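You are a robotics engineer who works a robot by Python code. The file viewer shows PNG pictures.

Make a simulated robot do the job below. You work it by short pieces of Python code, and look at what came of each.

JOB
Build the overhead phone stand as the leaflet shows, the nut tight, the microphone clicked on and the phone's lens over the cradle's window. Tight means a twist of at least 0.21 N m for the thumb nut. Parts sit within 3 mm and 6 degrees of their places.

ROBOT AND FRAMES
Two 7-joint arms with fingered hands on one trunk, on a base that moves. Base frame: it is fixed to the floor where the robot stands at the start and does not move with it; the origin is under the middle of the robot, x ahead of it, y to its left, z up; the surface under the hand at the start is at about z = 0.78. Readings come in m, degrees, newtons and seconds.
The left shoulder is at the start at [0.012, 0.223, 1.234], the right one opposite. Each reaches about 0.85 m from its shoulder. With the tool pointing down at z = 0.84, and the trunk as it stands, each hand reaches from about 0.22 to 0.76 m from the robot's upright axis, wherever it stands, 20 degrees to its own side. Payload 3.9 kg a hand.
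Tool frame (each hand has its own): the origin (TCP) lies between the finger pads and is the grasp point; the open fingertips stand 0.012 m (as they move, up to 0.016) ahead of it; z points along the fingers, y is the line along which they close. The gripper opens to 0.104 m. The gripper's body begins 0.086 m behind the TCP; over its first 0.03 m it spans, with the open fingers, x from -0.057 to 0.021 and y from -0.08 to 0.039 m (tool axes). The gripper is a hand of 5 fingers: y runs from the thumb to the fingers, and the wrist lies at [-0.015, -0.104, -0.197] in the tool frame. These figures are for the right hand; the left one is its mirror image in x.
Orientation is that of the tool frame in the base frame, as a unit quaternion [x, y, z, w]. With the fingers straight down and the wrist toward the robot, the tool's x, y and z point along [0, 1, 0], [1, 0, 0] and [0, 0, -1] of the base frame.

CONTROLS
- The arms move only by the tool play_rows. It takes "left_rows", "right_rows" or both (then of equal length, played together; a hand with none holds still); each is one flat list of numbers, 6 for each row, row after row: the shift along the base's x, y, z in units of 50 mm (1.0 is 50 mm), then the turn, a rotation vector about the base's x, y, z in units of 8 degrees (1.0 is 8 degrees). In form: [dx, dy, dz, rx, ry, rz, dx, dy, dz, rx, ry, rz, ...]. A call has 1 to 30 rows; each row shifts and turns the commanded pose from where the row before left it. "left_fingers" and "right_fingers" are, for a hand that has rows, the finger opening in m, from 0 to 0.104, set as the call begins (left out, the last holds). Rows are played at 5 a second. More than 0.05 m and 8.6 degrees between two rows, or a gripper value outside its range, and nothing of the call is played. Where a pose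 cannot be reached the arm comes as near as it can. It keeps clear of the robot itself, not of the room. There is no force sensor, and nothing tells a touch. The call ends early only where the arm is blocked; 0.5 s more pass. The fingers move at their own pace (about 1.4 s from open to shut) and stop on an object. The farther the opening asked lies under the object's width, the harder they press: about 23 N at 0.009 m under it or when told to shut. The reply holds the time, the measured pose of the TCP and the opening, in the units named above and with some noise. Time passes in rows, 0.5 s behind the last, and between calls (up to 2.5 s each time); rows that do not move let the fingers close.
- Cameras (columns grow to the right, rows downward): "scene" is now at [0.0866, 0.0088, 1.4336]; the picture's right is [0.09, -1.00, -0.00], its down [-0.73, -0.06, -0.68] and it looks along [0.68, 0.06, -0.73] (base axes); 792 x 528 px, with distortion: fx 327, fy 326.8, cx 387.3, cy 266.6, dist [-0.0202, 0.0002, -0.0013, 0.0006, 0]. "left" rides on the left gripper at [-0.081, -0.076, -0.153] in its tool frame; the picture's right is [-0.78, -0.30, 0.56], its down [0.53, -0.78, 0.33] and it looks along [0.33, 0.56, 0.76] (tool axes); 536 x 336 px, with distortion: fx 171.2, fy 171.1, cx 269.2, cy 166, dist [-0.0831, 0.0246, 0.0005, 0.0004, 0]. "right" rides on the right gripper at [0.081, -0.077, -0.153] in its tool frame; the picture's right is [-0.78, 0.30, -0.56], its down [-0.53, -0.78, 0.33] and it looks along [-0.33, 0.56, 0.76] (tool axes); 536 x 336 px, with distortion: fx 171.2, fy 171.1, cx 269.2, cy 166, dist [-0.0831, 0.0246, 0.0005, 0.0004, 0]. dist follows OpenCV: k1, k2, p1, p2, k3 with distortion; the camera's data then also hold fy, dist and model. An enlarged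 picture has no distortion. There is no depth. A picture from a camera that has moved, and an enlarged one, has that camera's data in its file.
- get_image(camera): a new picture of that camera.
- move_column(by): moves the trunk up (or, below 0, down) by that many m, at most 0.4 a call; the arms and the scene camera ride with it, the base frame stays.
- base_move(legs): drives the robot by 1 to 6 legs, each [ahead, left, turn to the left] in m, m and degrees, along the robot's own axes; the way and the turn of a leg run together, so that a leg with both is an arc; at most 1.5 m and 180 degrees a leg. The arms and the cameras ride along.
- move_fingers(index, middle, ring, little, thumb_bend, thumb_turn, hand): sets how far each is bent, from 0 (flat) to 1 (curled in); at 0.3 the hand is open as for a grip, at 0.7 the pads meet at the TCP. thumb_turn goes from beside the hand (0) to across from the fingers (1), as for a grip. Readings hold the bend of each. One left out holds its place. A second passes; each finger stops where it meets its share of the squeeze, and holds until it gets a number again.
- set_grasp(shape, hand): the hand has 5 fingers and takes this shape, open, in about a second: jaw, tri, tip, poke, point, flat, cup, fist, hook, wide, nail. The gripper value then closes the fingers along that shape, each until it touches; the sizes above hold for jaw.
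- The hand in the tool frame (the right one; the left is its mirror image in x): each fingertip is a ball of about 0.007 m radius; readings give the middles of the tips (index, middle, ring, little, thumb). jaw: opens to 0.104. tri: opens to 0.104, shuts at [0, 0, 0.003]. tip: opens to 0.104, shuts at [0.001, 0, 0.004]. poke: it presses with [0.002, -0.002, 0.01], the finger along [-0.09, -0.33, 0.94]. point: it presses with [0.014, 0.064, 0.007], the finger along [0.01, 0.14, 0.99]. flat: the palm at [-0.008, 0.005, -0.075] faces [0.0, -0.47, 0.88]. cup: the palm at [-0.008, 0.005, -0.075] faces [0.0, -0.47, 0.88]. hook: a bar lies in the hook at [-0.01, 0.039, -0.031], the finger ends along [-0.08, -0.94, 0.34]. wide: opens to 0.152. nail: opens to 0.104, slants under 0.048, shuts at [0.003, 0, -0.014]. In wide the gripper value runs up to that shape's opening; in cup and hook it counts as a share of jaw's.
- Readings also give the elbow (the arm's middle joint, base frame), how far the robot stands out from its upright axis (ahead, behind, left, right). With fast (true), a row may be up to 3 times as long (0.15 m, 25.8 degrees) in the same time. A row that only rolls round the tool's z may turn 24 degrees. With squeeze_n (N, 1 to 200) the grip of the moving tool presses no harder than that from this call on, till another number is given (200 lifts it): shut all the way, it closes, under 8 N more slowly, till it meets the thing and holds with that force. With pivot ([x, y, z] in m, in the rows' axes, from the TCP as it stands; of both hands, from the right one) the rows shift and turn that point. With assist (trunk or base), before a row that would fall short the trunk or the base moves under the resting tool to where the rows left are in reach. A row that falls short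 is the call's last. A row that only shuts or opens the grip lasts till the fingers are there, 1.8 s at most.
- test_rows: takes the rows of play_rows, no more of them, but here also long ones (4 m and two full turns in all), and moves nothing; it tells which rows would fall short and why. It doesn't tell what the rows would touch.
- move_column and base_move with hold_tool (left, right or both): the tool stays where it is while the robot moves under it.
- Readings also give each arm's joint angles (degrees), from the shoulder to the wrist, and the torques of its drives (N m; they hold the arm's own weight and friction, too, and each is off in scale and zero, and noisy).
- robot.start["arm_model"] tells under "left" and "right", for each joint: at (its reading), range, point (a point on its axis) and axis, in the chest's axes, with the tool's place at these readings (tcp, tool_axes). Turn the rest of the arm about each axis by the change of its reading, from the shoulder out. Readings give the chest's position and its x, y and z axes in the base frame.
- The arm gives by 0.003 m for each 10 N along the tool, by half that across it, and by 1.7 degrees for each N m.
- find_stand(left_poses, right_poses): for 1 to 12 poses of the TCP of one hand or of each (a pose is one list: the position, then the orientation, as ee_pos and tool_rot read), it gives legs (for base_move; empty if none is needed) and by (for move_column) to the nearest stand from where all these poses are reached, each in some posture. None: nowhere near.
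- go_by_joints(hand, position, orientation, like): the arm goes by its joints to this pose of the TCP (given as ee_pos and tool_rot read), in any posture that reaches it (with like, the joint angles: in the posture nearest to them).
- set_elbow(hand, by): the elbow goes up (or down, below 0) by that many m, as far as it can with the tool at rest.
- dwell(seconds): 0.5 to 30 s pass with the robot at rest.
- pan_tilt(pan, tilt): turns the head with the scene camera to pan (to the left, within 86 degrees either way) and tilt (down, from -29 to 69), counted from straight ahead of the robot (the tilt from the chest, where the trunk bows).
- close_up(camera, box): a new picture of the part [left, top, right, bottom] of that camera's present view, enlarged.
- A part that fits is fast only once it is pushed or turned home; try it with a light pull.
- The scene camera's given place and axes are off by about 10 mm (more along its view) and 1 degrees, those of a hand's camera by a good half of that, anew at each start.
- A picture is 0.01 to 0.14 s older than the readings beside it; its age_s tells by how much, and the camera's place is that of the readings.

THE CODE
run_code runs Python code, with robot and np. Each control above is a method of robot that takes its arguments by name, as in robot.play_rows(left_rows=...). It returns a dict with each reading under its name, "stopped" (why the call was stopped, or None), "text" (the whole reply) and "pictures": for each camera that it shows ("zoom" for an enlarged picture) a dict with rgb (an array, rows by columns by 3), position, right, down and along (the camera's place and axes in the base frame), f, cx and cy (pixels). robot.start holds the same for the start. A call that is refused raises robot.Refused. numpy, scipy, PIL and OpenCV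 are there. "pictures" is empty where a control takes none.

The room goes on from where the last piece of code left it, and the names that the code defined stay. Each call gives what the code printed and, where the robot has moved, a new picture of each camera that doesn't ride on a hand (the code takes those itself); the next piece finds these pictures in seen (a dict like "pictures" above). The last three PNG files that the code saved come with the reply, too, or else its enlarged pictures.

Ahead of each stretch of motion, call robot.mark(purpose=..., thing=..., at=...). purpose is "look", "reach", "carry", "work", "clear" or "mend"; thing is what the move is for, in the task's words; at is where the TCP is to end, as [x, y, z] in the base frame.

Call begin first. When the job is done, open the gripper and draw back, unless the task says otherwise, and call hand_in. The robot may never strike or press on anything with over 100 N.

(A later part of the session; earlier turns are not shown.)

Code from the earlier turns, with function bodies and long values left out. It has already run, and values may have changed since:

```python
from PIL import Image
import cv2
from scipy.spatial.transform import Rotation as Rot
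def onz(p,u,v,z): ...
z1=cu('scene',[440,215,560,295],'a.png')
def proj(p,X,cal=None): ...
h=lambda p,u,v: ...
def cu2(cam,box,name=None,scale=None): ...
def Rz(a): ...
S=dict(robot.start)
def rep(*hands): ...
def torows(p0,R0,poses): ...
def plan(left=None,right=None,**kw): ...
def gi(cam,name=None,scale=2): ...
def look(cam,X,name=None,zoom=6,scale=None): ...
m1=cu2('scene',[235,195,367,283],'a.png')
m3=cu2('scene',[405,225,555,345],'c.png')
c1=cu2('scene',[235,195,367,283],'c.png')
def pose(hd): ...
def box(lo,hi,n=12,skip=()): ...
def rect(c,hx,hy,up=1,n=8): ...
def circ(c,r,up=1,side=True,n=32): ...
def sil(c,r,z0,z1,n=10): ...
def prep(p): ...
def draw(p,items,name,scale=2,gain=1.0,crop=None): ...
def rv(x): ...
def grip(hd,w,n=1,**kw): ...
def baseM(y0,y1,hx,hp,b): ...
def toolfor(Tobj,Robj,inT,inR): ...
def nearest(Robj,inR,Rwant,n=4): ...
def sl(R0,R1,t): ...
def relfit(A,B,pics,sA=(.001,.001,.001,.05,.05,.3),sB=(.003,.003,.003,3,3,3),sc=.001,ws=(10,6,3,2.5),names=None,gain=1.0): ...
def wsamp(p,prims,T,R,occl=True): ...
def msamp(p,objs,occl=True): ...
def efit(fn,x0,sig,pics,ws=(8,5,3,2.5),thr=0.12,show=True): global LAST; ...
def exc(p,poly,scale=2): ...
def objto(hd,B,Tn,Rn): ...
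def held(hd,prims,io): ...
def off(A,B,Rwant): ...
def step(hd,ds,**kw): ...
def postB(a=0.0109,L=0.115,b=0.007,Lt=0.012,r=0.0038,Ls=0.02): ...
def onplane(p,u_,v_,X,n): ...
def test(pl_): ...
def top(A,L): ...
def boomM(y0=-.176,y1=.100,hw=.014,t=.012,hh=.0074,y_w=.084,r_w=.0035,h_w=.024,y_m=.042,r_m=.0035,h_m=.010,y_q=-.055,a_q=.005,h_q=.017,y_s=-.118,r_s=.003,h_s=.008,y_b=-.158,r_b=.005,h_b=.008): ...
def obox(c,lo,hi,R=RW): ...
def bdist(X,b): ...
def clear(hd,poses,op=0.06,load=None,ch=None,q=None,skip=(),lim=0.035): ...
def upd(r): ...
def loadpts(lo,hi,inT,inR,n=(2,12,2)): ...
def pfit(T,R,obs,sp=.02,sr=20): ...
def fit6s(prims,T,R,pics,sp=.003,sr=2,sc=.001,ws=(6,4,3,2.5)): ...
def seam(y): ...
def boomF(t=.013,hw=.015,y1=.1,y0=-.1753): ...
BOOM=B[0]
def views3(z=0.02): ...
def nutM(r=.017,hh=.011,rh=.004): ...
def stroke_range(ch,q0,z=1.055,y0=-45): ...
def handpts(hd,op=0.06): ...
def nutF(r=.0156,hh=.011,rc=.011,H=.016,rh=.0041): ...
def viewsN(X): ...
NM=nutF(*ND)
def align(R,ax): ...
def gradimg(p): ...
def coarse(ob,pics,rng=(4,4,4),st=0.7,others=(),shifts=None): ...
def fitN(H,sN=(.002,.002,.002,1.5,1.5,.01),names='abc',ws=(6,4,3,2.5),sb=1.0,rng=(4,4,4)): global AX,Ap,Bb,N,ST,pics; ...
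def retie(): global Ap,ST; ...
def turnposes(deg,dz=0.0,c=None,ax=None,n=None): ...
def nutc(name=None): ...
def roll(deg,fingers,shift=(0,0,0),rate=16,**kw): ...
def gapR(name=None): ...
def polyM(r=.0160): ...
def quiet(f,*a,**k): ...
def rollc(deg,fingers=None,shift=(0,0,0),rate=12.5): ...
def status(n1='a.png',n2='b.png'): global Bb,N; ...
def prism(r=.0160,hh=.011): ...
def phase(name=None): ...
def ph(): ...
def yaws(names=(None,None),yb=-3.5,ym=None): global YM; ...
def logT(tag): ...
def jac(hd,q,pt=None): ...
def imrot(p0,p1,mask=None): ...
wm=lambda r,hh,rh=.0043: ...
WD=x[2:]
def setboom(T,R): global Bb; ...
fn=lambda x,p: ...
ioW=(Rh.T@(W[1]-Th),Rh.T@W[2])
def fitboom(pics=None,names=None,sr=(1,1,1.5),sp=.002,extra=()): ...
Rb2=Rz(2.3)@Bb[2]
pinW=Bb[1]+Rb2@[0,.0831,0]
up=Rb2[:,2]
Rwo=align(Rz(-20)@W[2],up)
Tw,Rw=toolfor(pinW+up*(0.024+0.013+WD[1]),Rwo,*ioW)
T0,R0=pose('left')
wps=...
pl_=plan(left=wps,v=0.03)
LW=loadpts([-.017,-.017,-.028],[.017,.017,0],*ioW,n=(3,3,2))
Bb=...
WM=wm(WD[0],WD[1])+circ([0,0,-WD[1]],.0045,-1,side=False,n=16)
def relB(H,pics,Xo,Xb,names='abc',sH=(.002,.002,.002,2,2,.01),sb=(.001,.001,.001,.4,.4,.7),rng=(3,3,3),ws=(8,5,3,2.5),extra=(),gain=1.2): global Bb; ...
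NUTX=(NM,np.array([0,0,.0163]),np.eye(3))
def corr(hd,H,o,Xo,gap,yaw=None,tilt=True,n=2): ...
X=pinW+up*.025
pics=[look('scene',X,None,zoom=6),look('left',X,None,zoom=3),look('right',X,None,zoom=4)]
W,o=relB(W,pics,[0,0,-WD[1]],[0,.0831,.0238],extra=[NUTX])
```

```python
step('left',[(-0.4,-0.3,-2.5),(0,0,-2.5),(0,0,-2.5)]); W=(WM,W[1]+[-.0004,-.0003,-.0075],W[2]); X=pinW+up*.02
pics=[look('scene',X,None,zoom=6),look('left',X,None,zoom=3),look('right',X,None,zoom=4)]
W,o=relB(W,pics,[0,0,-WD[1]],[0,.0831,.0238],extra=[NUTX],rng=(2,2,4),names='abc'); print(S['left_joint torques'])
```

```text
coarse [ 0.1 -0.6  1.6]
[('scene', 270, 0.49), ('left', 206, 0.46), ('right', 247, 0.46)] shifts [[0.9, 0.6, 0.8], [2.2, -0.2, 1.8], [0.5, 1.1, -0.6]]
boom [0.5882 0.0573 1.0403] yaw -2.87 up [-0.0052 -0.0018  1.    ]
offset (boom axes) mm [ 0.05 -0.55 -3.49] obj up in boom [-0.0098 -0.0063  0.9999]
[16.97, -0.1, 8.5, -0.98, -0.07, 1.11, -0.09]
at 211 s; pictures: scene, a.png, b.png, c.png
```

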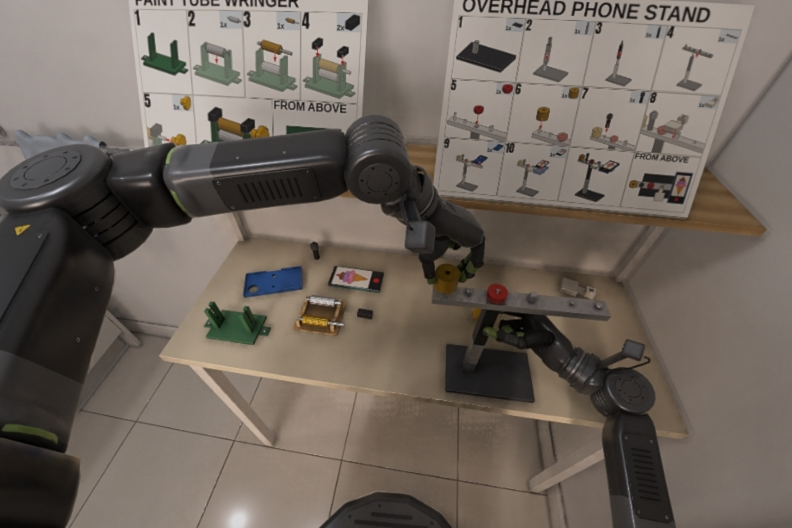

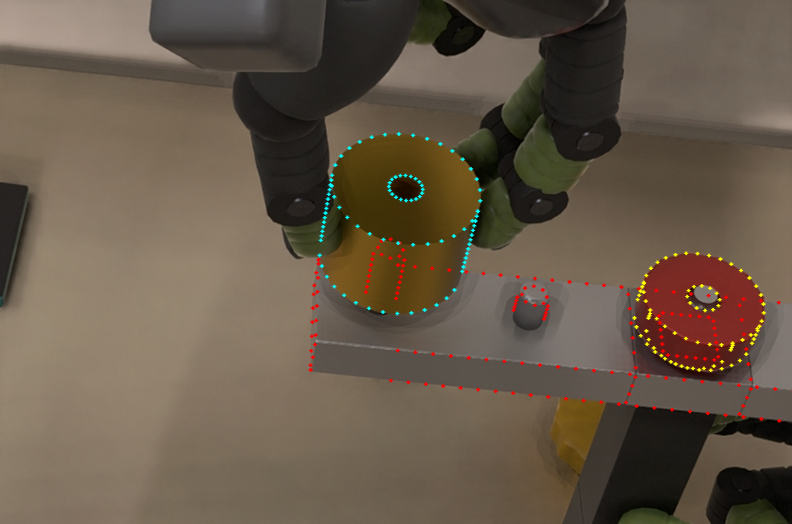

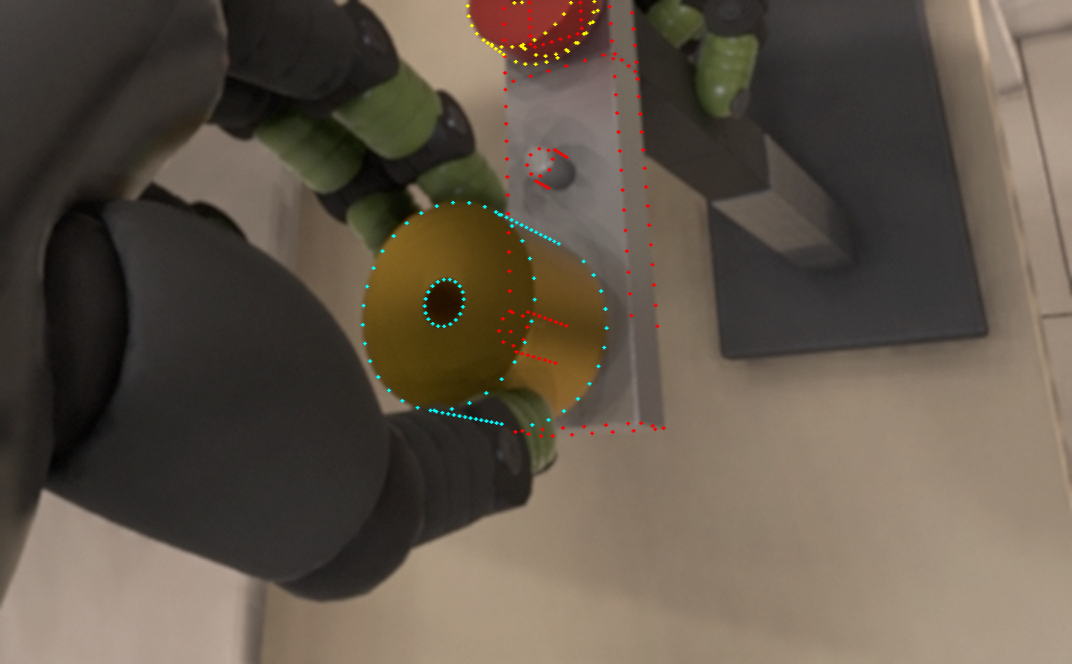

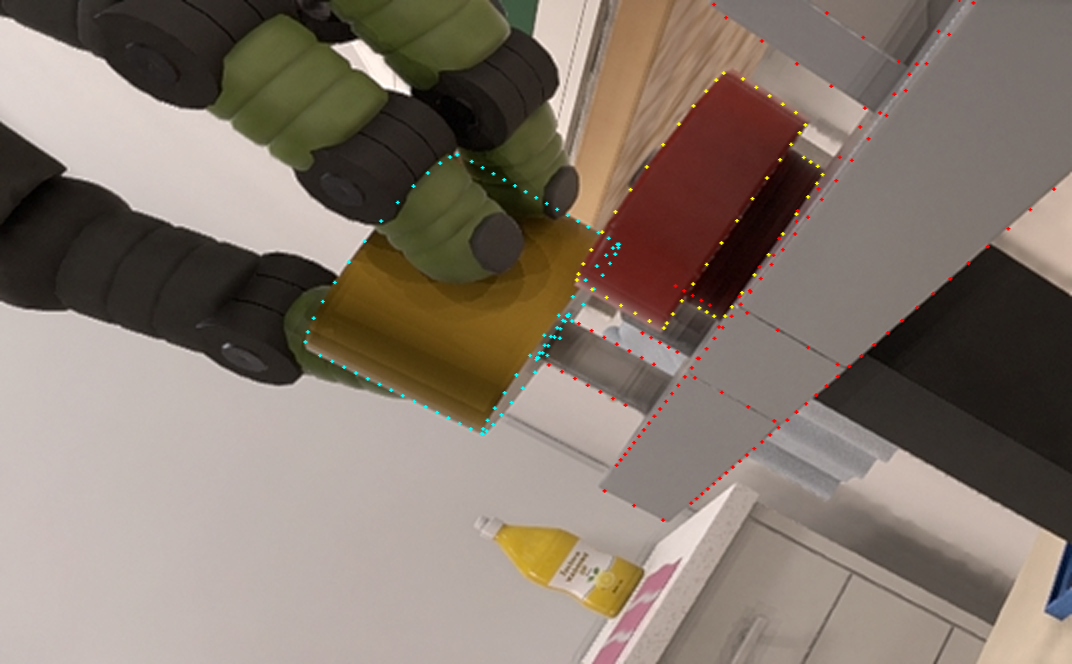

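```python
step('left',[(0,0.3,-6),(0.1,0,-7),(0,0,-5),(0,0,-3)]); W=(WM,W[1]+[0,.0003,-.0205],W[2]); X=pinW+up*.012
pics=[look('scene',X,None,zoom=6),look('left',X,None,zoom=3),look('right',X,None,zoom=4)]
W,o=relB(W,pics,[0,0,-WD[1]],[0,.0831,0],extra=[NUTX],rng=(2,2,4),names='abc'); print(S['left_joint torques'])
```

```text
coarse [0.8 0.8 0.2]
[('scene', 275, 0.48), ('left', 197, 0.41), ('right', 202, 0.36)] shifts [[0.7, 0.9, 0.7], [2.0, -0.5, 1.4], [0.2, 1.1, -0.7]]
boom [0.5881 0.0573 1.0404] yaw -3.03 up [-0.0032 -0.0003  1.    ]
offset (boom axes) mm [0.01 0.59 0.6 ] obj up in boom [-0.0025 -0.0056  1.    ]
[16.26, -0.34, 7.73, -1.5, -0.14, 0.89, -0.08]
at 212 s; pictures: scene, a.png, b.png, c.png
```

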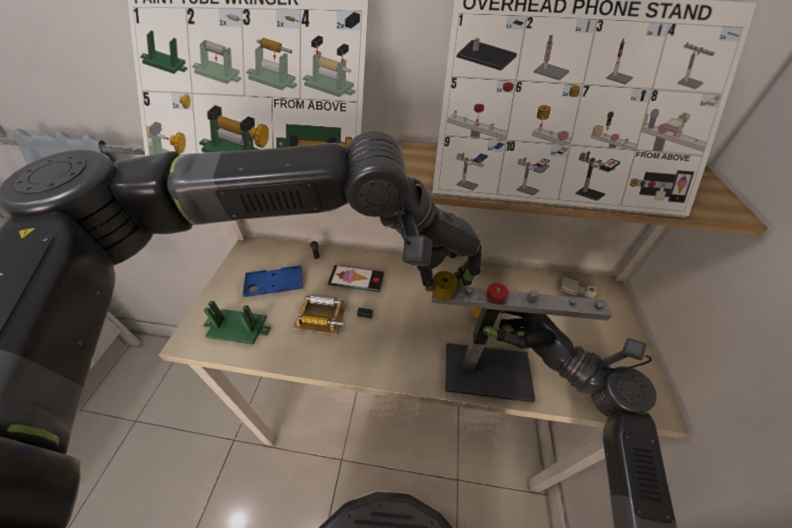

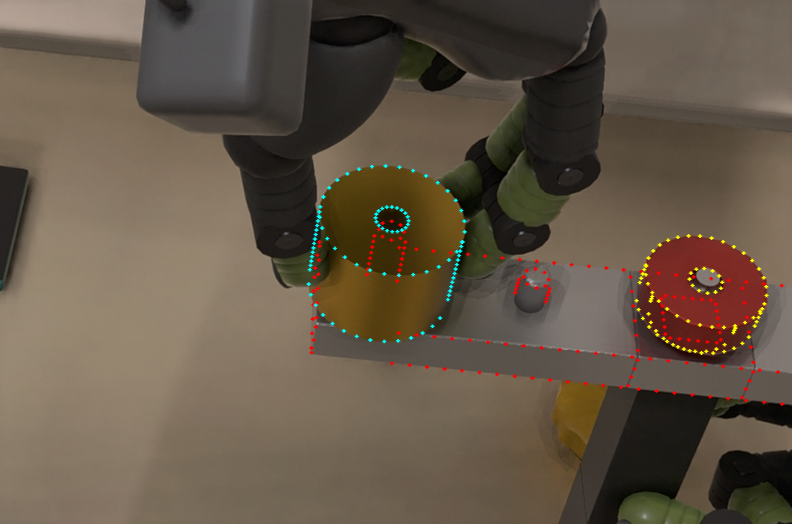

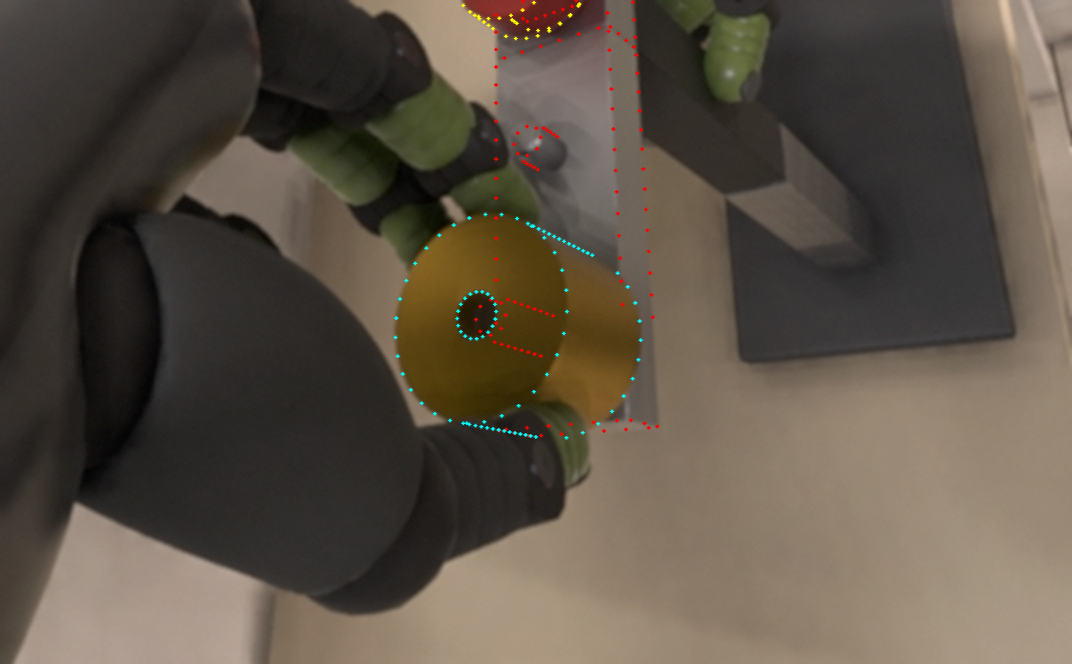

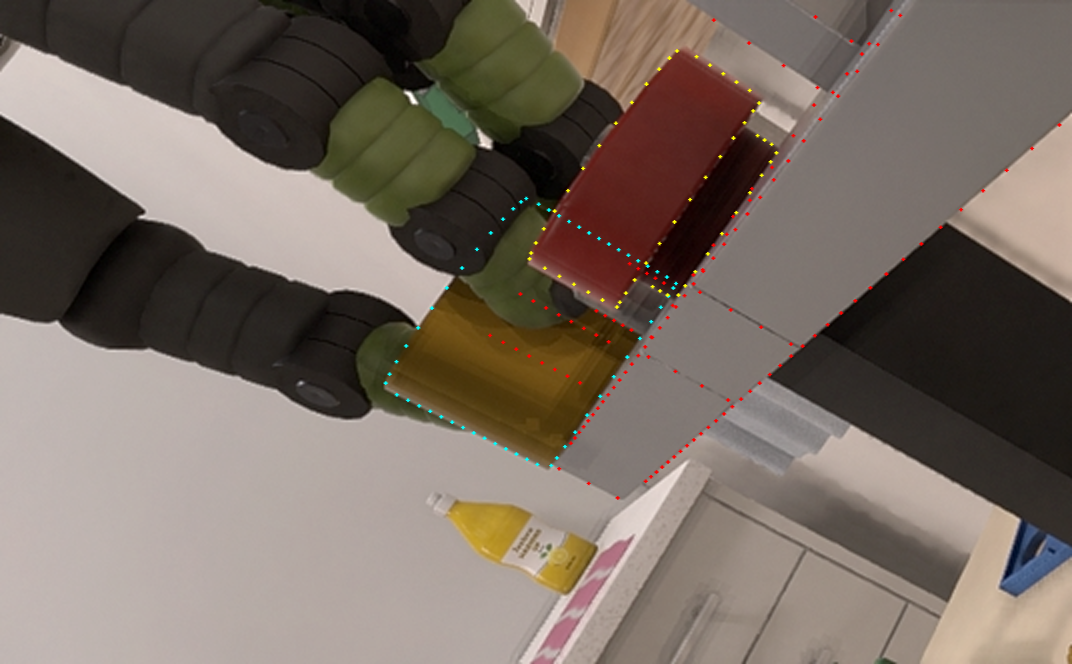

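```python
pm=look('scene',np.array([0.908,0.465,0.81]),'a.png',zoom=6,scale=2)
for nm in ('c1','m1','l5','z6'):
    p=globals()[nm]; print(nm,p.get('cam'),p['rgb'].shape,p['f'],np.round(p['position'],3),proj(p,np.array([0.908,0.465,0.81])))
def crop(p,X,w=50,sc=6,gain=1.6):
    u,v=proj(p,X).round().astype(int); im=p['rgb'][max(0,v-w):v+w,max(0,u-w):u+w]; im=np.clip(255*(im/255.)**(1/gain),0,255).astype(np.uint8)
    out=np.zeros((2*w,2*w,3),np.uint8); out[:im.shape[0],:im.shape[1]]=im; return cv2.resize(out,None,fx=sc,fy=sc,interpolation=cv2.INTER_CUBIC)
Xm=np.array([0.908,0.465,0.81])
Image.fromarray(np.hstack([crop(p,Xm,70,4) for p in (pm,c1,m1) ])).save('b.png')
```

```text
c1 scene (524, 792, 3) 1933.5 [0.125 0.17  1.434] [464.0732 149.6206]
m1 scene (524, 792, 3) 1933.5 [0.127 0.174 1.434] [466.5149 148.0852]
l5 left (332, 536, 3) 569.3 [0.361 0.346 1.04 ] [270.587   78.6471]
z6 scene (524, 792, 3) 2117.8 [0.087 0.009 1.434] [604.2783 -33.9428]
at 212 s; pictures: a.png, b.png
```

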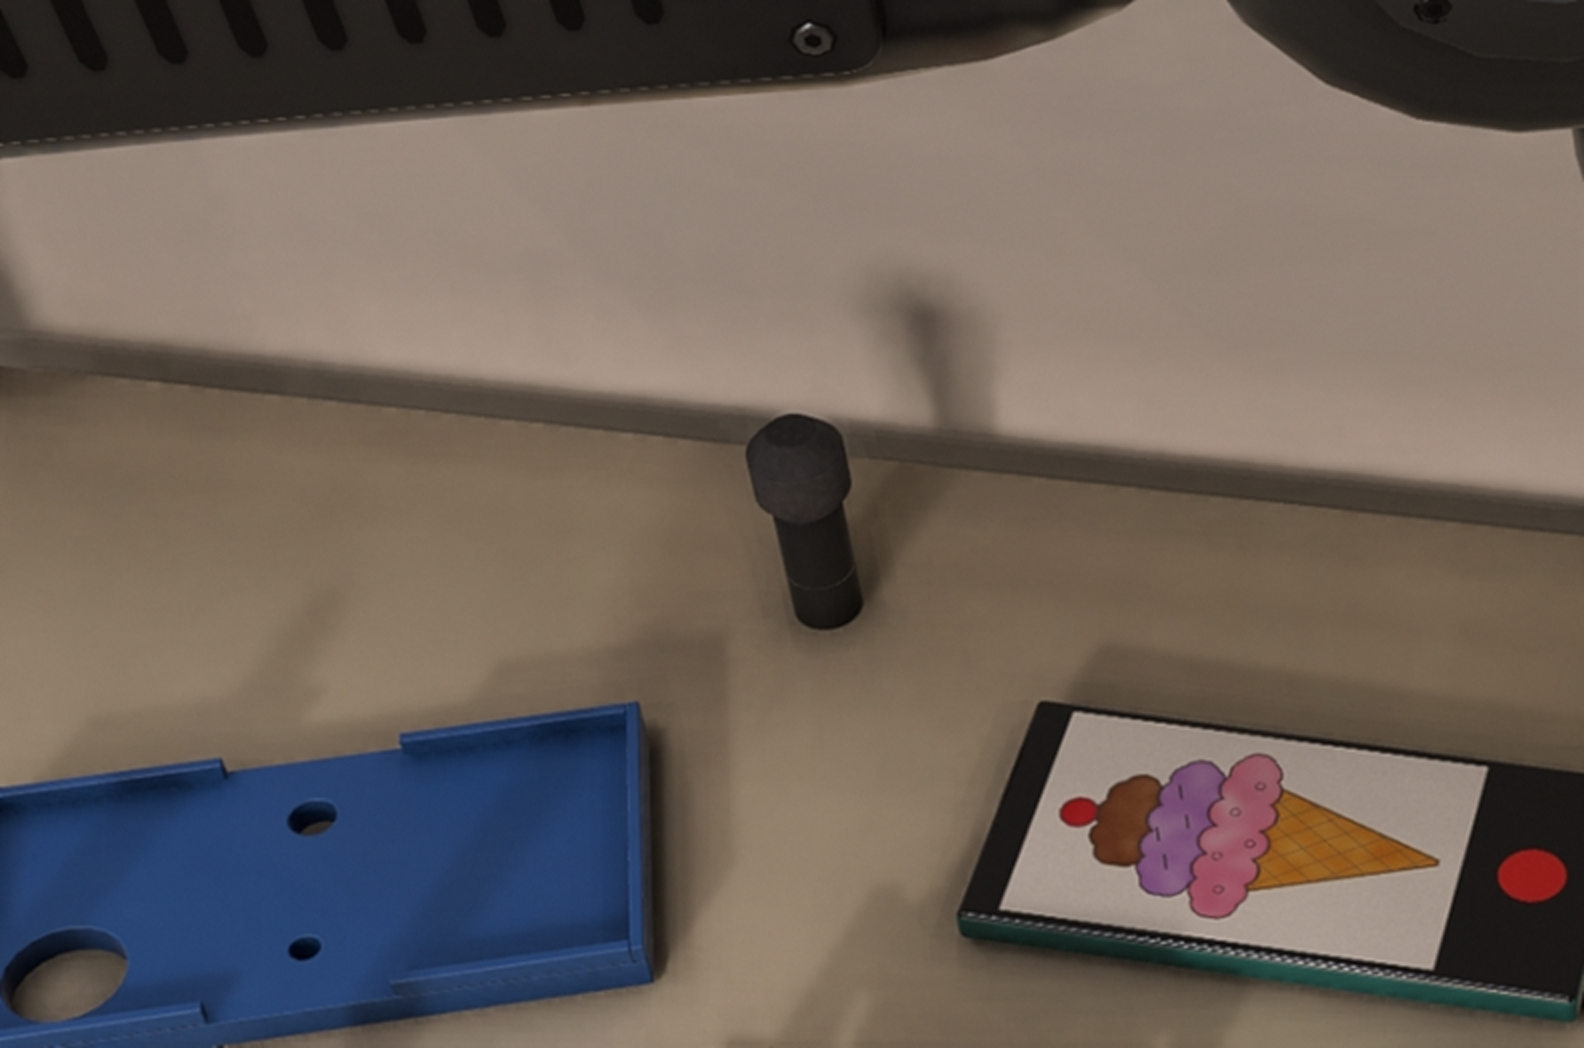

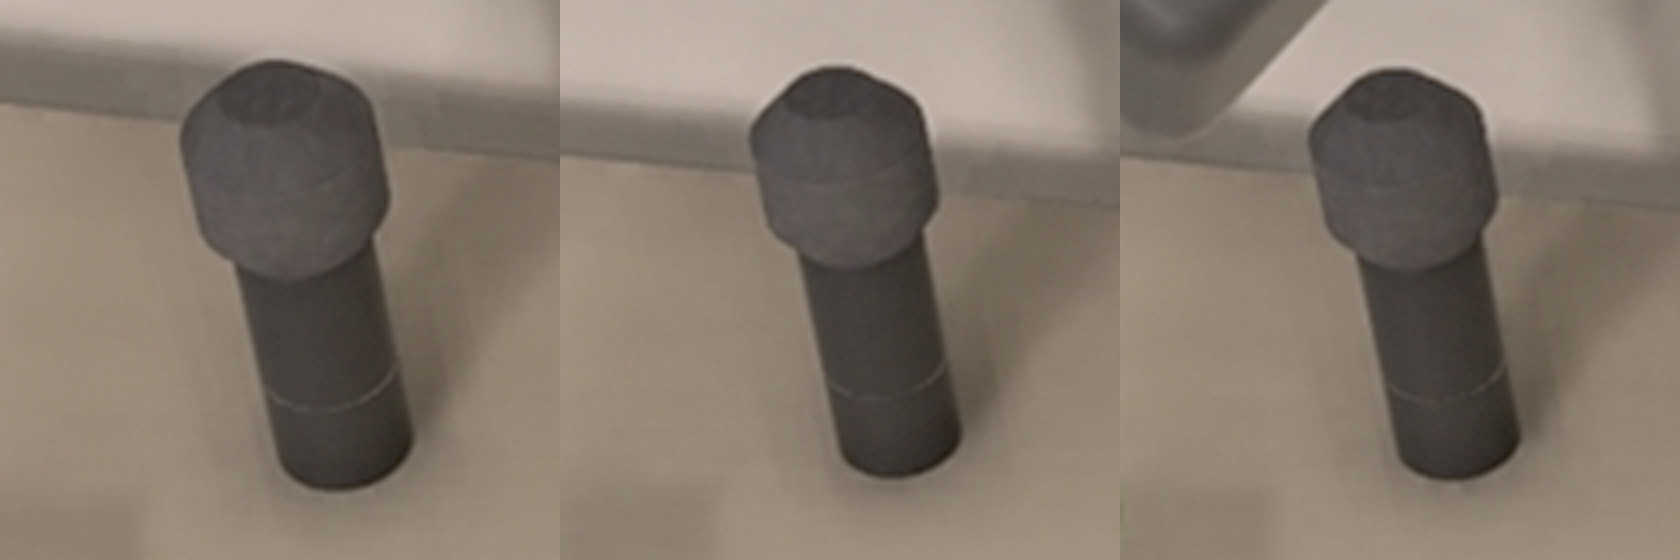

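```python
def mm_(rs,rh,z1,z2,z3,rt):
    return sil([0,0],rs,0.001,0.026,12)+circ([0,0,0],rs,-1,n=24)+sil([0,0],rh,z1,z2,8)+circ([0,0,z1],rh,-1,n=24)+circ([0,0,z2],rh,1,n=24)+circ([0,0,z3],rt,1,n=16)
print('bottom',onz(*h(pm,828,607),0.781),'back edge',onz(*h(pm,900,462),.781),onz(*h(pm,400,405),.781),'wall band top',onz(*h(pm,900,425),.781))
b0=onz(*h(pm,828,607),0.781)
x0=[b0[0],b0[1],.008,.0115,.041,.051,.058,.006]
x=efit(lambda x,p:(mm_(*x[2:]),np.array([x[0],x[1],.781]),np.eye(3)),x0,[.003,.003,.001,.001,.003,.003,.003,.001],[pm],ws=(8,5,3,2),thr=.08); print(x)
MD=x[2:]; MM=mm_(*MD); Mb=np.array([x[0],x[1],.781]); u,v=proj(pm,Mb+[0,0,.03]).astype(int)
draw(pm,[(MM,Mb,np.eye(3))],'a.png',scale=6,gain=1.6,crop=(u-70,v-70,u+70,v+70))
```

```text
bottom [0.9094 0.4621 0.781 ] back edge [0.9624 0.4556 0.781 ] [0.9737 0.589  0.781 ] wall band top [0.9763 0.4586 0.781 ]
fit [('scene', 100, 0.09)] sd [0.0004 0.0002 0.0001 0.0001 0.0006 0.0005 0.0005 0.0002]
[0.91   0.4621 0.0082 0.0114 0.0397 0.0521 0.058  0.0059]
at 212 s; pictures: a.png
```

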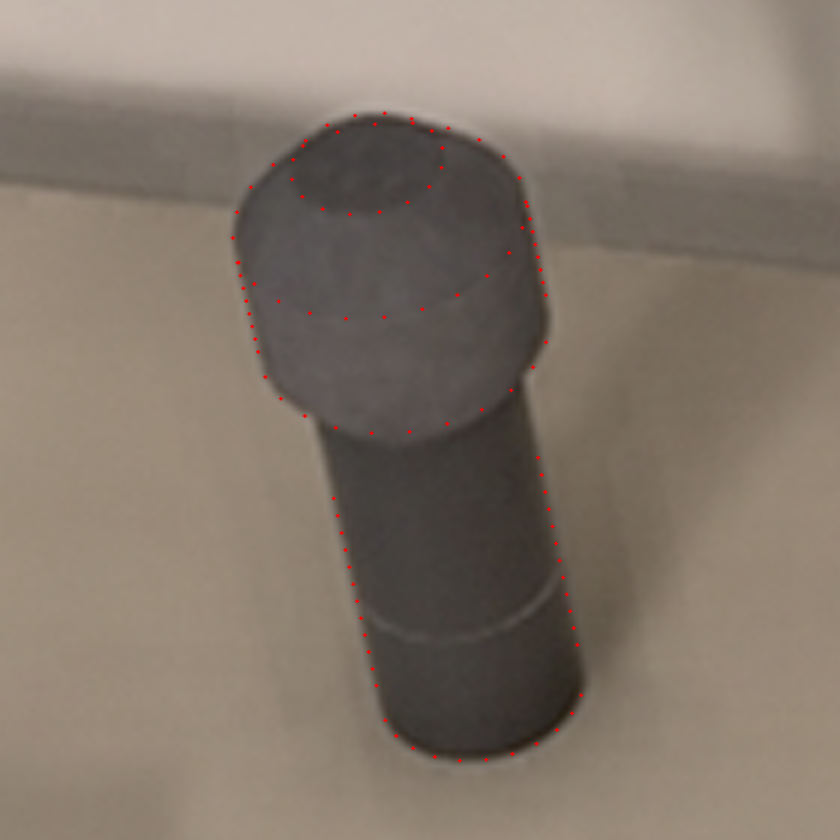

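```python
Xl=np.array([0.845,-0.25,0.79])
pL=look('scene',Xl,None,zoom=6)
for nm in ('z1','m3','l4'):
    p=globals()[nm]; print(nm,p.get('cam'),p['rgb'].shape,p['f'],np.round(p['position'],3),proj(p,Xl))
print(proj(pL,Xl))
Image.fromarray(crop(pL,Xl,150,5,1.3)).save('a.png')
Image.fromarray(np.hstack([crop(p,Xl,130,3,1.3) for p in (z1,m3)])).save('b.png')
_=cu2('scene',[600,140,720,220],'c.png',2)
```

```text
z1 scene (524, 792, 3) 2129.2 [0.087 0.009 1.434] [329.2326 156.6154]
m3 scene (524, 792, 3) 1416.9 [0.127 0.174 1.434] [689.9264 113.1061]
l4 left (332, 536, 3) 611.5 [0.361 0.346 1.04 ] [385.1136 179.3883]
[394.1386 262.2207]
at 212 s; pictures: a.png, b.png, c.png
```

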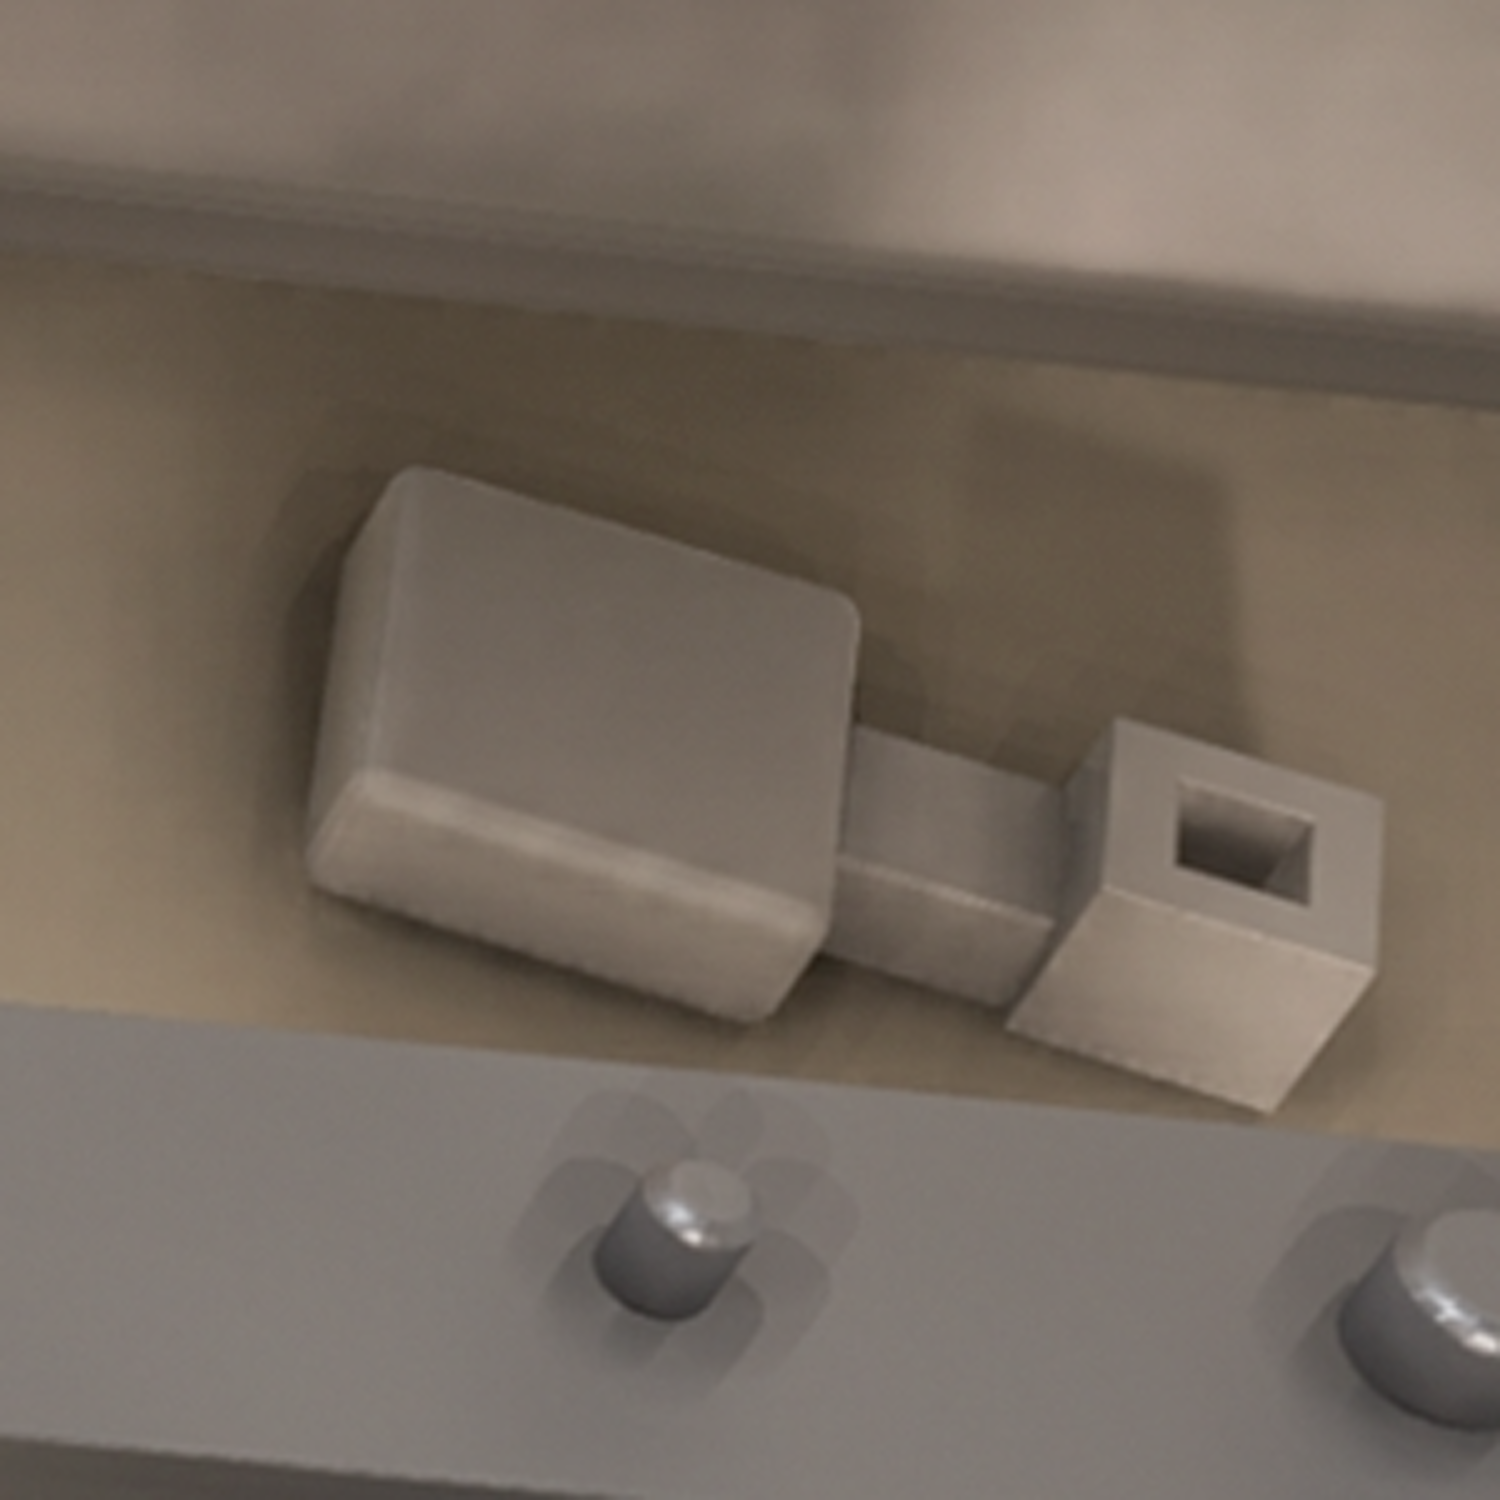

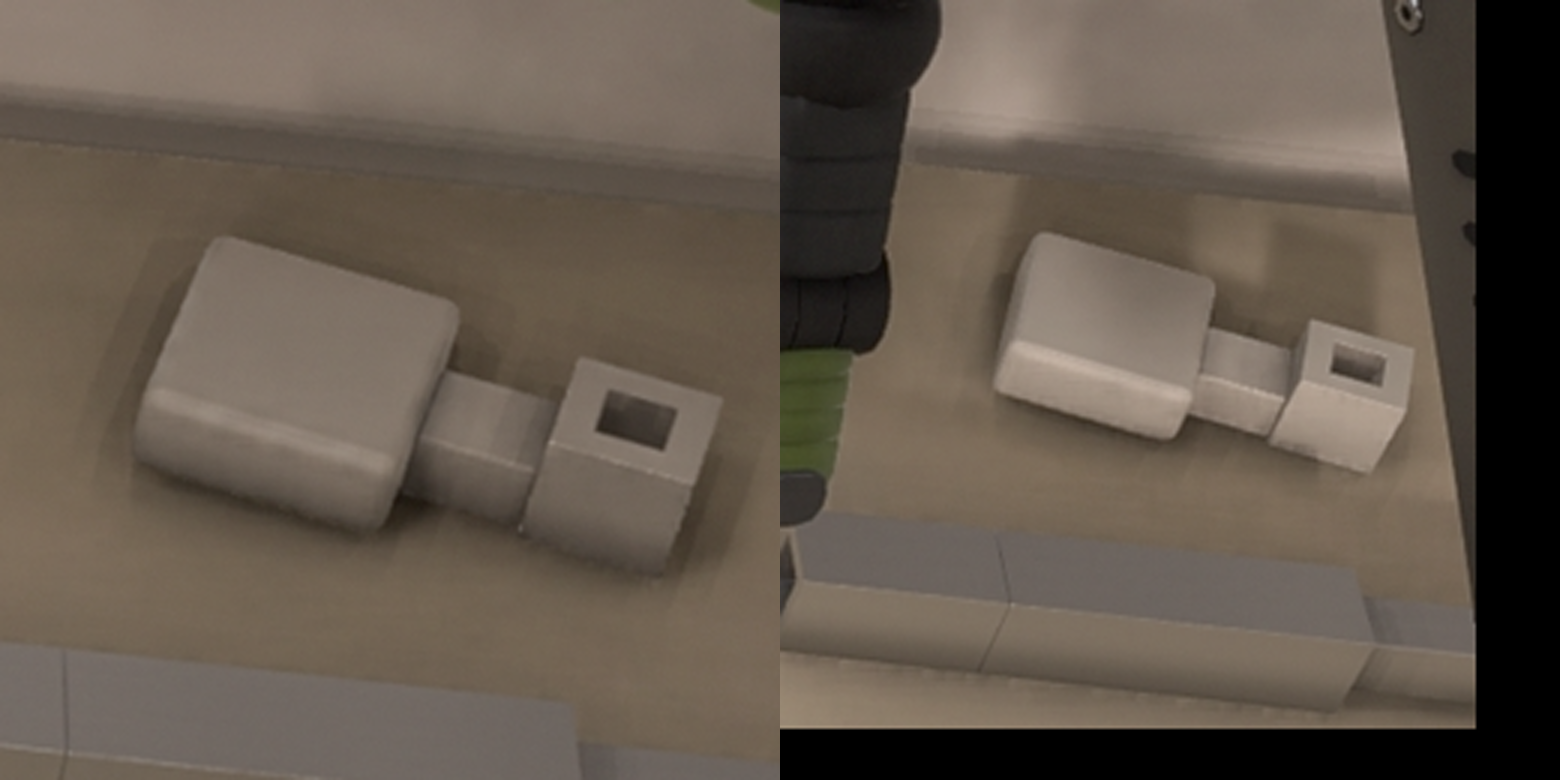

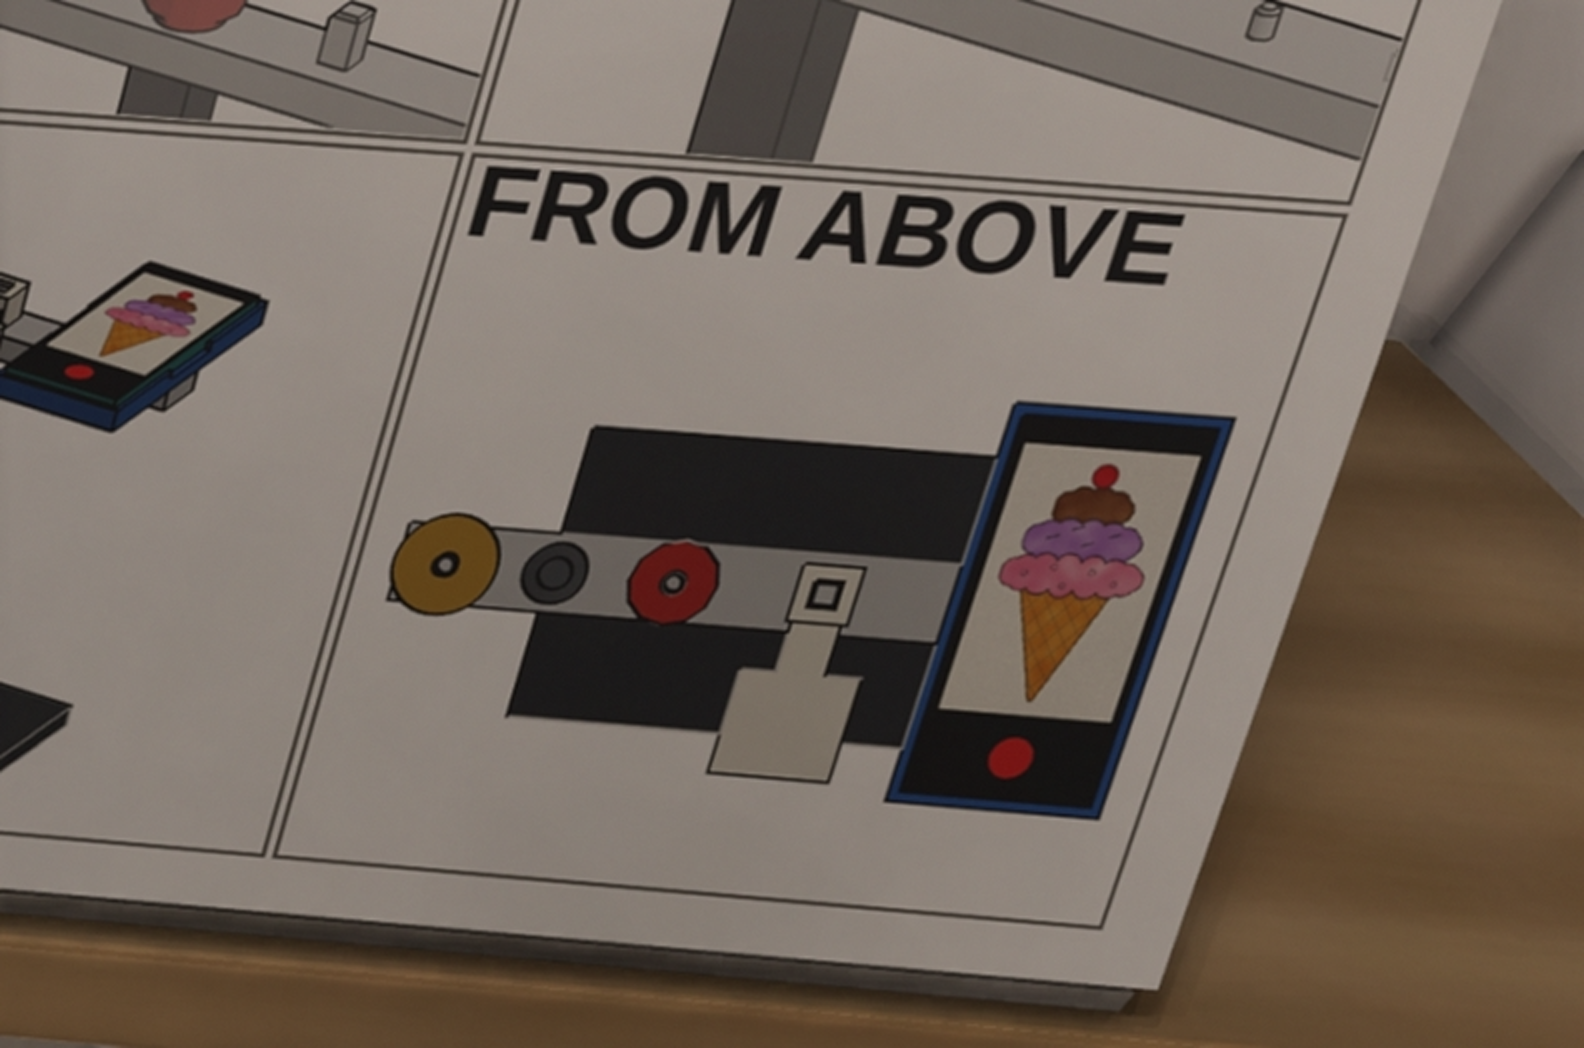

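```python
c5=lambda x,y:(pL,394-150+(x+.5)/5-.5,262-150+(y+.5)/5-.5)
A1,A2=onz(*c5(1005,1027),.781),onz(*c5(1272,1112),.781); print(A1,A2,np.linalg.norm(A1-A2))
for z in (.798,.801,.804): print(z,[onz(*c5(*q),z).round(4) for q in((1108,887),(1375,970),(1383,800),(1118,718))])
print('head bottom',onz(*c5(310,885),.782),onz(*c5(765,1025),.782))
def lm_(a,hs,hh_,nw,nz0,nz1,xs,xe,hw,hz0,hz1,rr=.003):
    out=box([-a,-a,0],[a,a,hs],n=8)+rect([0,0,hs],hh_,hh_,1,6)
    out+=box([-xs,-nw,nz0],[-a,nw,nz1],n=8,skip=('x-','x+'))
    e=rr*0.3; out+=box([-xe+e,-hw+e,hz0+e],[-xs-e,hw-e,hz1-e],n=10)
    return out
ex_=(A2-A1)/np.linalg.norm(A2-A1); yl=np.degrees(np.arctan2(ex_[1],ex_[0])); c0=(A1+A2)/2+np.array([-ex_[1],ex_[0],0])*.011; print(yl,c0)
ids={id(z1):1}
fn=lambda x,p:(lm_(*x[3:14]),np.array([x[0],x[1],.781])+(np.r_[x[14:16],0] if id(p) in ids else 0),Rz(x[2]))
x0=[c0[0],c0[1],yl,.011,.021,.0055,.008,.002,.014,.03,.07,.021,.001,.018,0,0]
x=efit(fn,x0,[.002,.002,2,.001,.002,.0005,.001,.002,.002,.003,.003,.002,.001,.002,.003,.003],[pL,z1],ws=(10,7,4,2.5),thr=.07); print(x)
u,v=proj(pL,Xl).astype(int); draw(pL,[fn(x,pL)],'a.png',scale=5,gain=1.3,crop=(u-120,v-90,u+150,v+90))
```

```text
[ 0.8222 -0.2684  0.781 ] [ 0.8142 -0.2887  0.781 ] 0.021803768622512917
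0.798 [array([ 0.8245, -0.2707,  0.798 ]), array([ 0.8168, -0.2907,  0.798 ]), array([ 0.8366, -0.2984,  0.798 ]), array([ 0.8446, -0.2783,  0.798 ])]
0.801 [array([ 0.8219, -0.2685,  0.801 ]), array([ 0.8142, -0.2884,  0.801 ]), array([ 0.834 , -0.2961,  0.801 ]), array([ 0.8419, -0.2761,  0.801 ])]
0.804 [array([ 0.8193, -0.2663,  0.804 ]), array([ 0.8116, -0.2862,  0.804 ]), array([ 0.8313, -0.2938,  0.804 ]), array([ 0.8392, -0.2739,  0.804 ])]
head bottom [ 0.8332 -0.2108  0.782 ] [ 0.8199 -0.2465  0.782 ]
-111.43890486019411 [ 0.8284 -0.2826  0.781 ]
fit [('scene', 198, 0.25), ('scene', 172, 0.19)] sd [0.0003 0.0002 0.2547 0.0001 0.0003 0.0001 0.0002 0.0004 0.0003 0.0002 0.0001 0.0002 0.0004 0.0004 0.0002 0.0001]
[   0.828    -0.2821 -111.2388    0.011     0.0199    0.0053    0.0091    0.001     0.0116    0.0292    0.0706    0.021    -0.0001    0.0172
    0.0004    0.0001]
at 212 s; pictures: a.png
```

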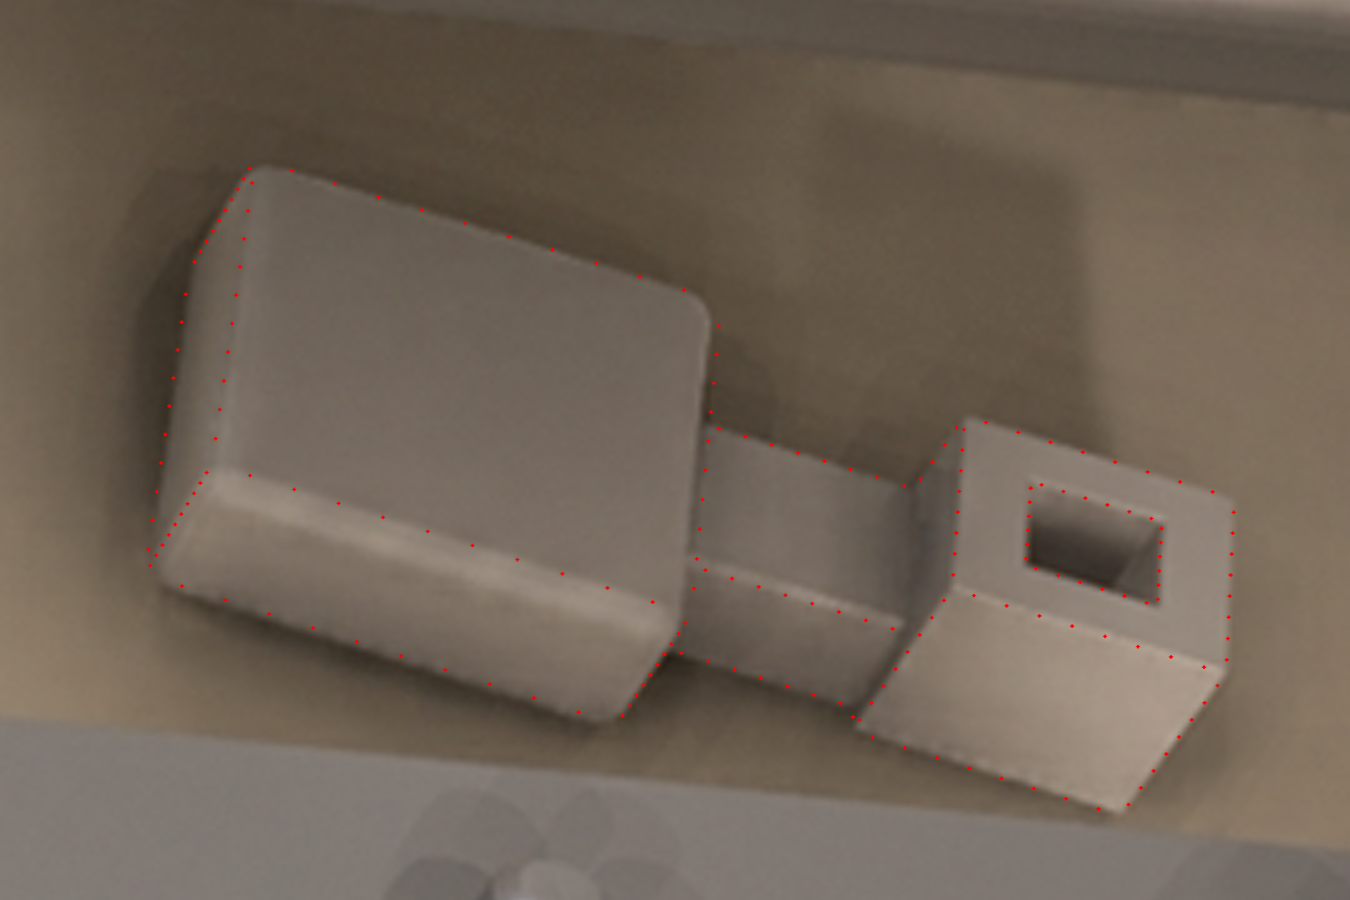

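```python
LD=x[3:14]; LM=lm_(*LD); Lp=(LM,np.array([x[0],x[1],.781]),Rz(x[2]))
p0=robot.start['pictures']['scene']; Image.fromarray(cv2.resize(p0['rgb'],None,fx=2,fy=2,interpolation=cv2.INTER_CUBIC)).save('a.png')
pn=look('scene',np.array([0.68,-0.2,0.79]),'b.png',zoom=2.2,scale=2)
_=gi('right','c.png')
```

```text
at 212 s; pictures: a.png, b.png, c.png
```

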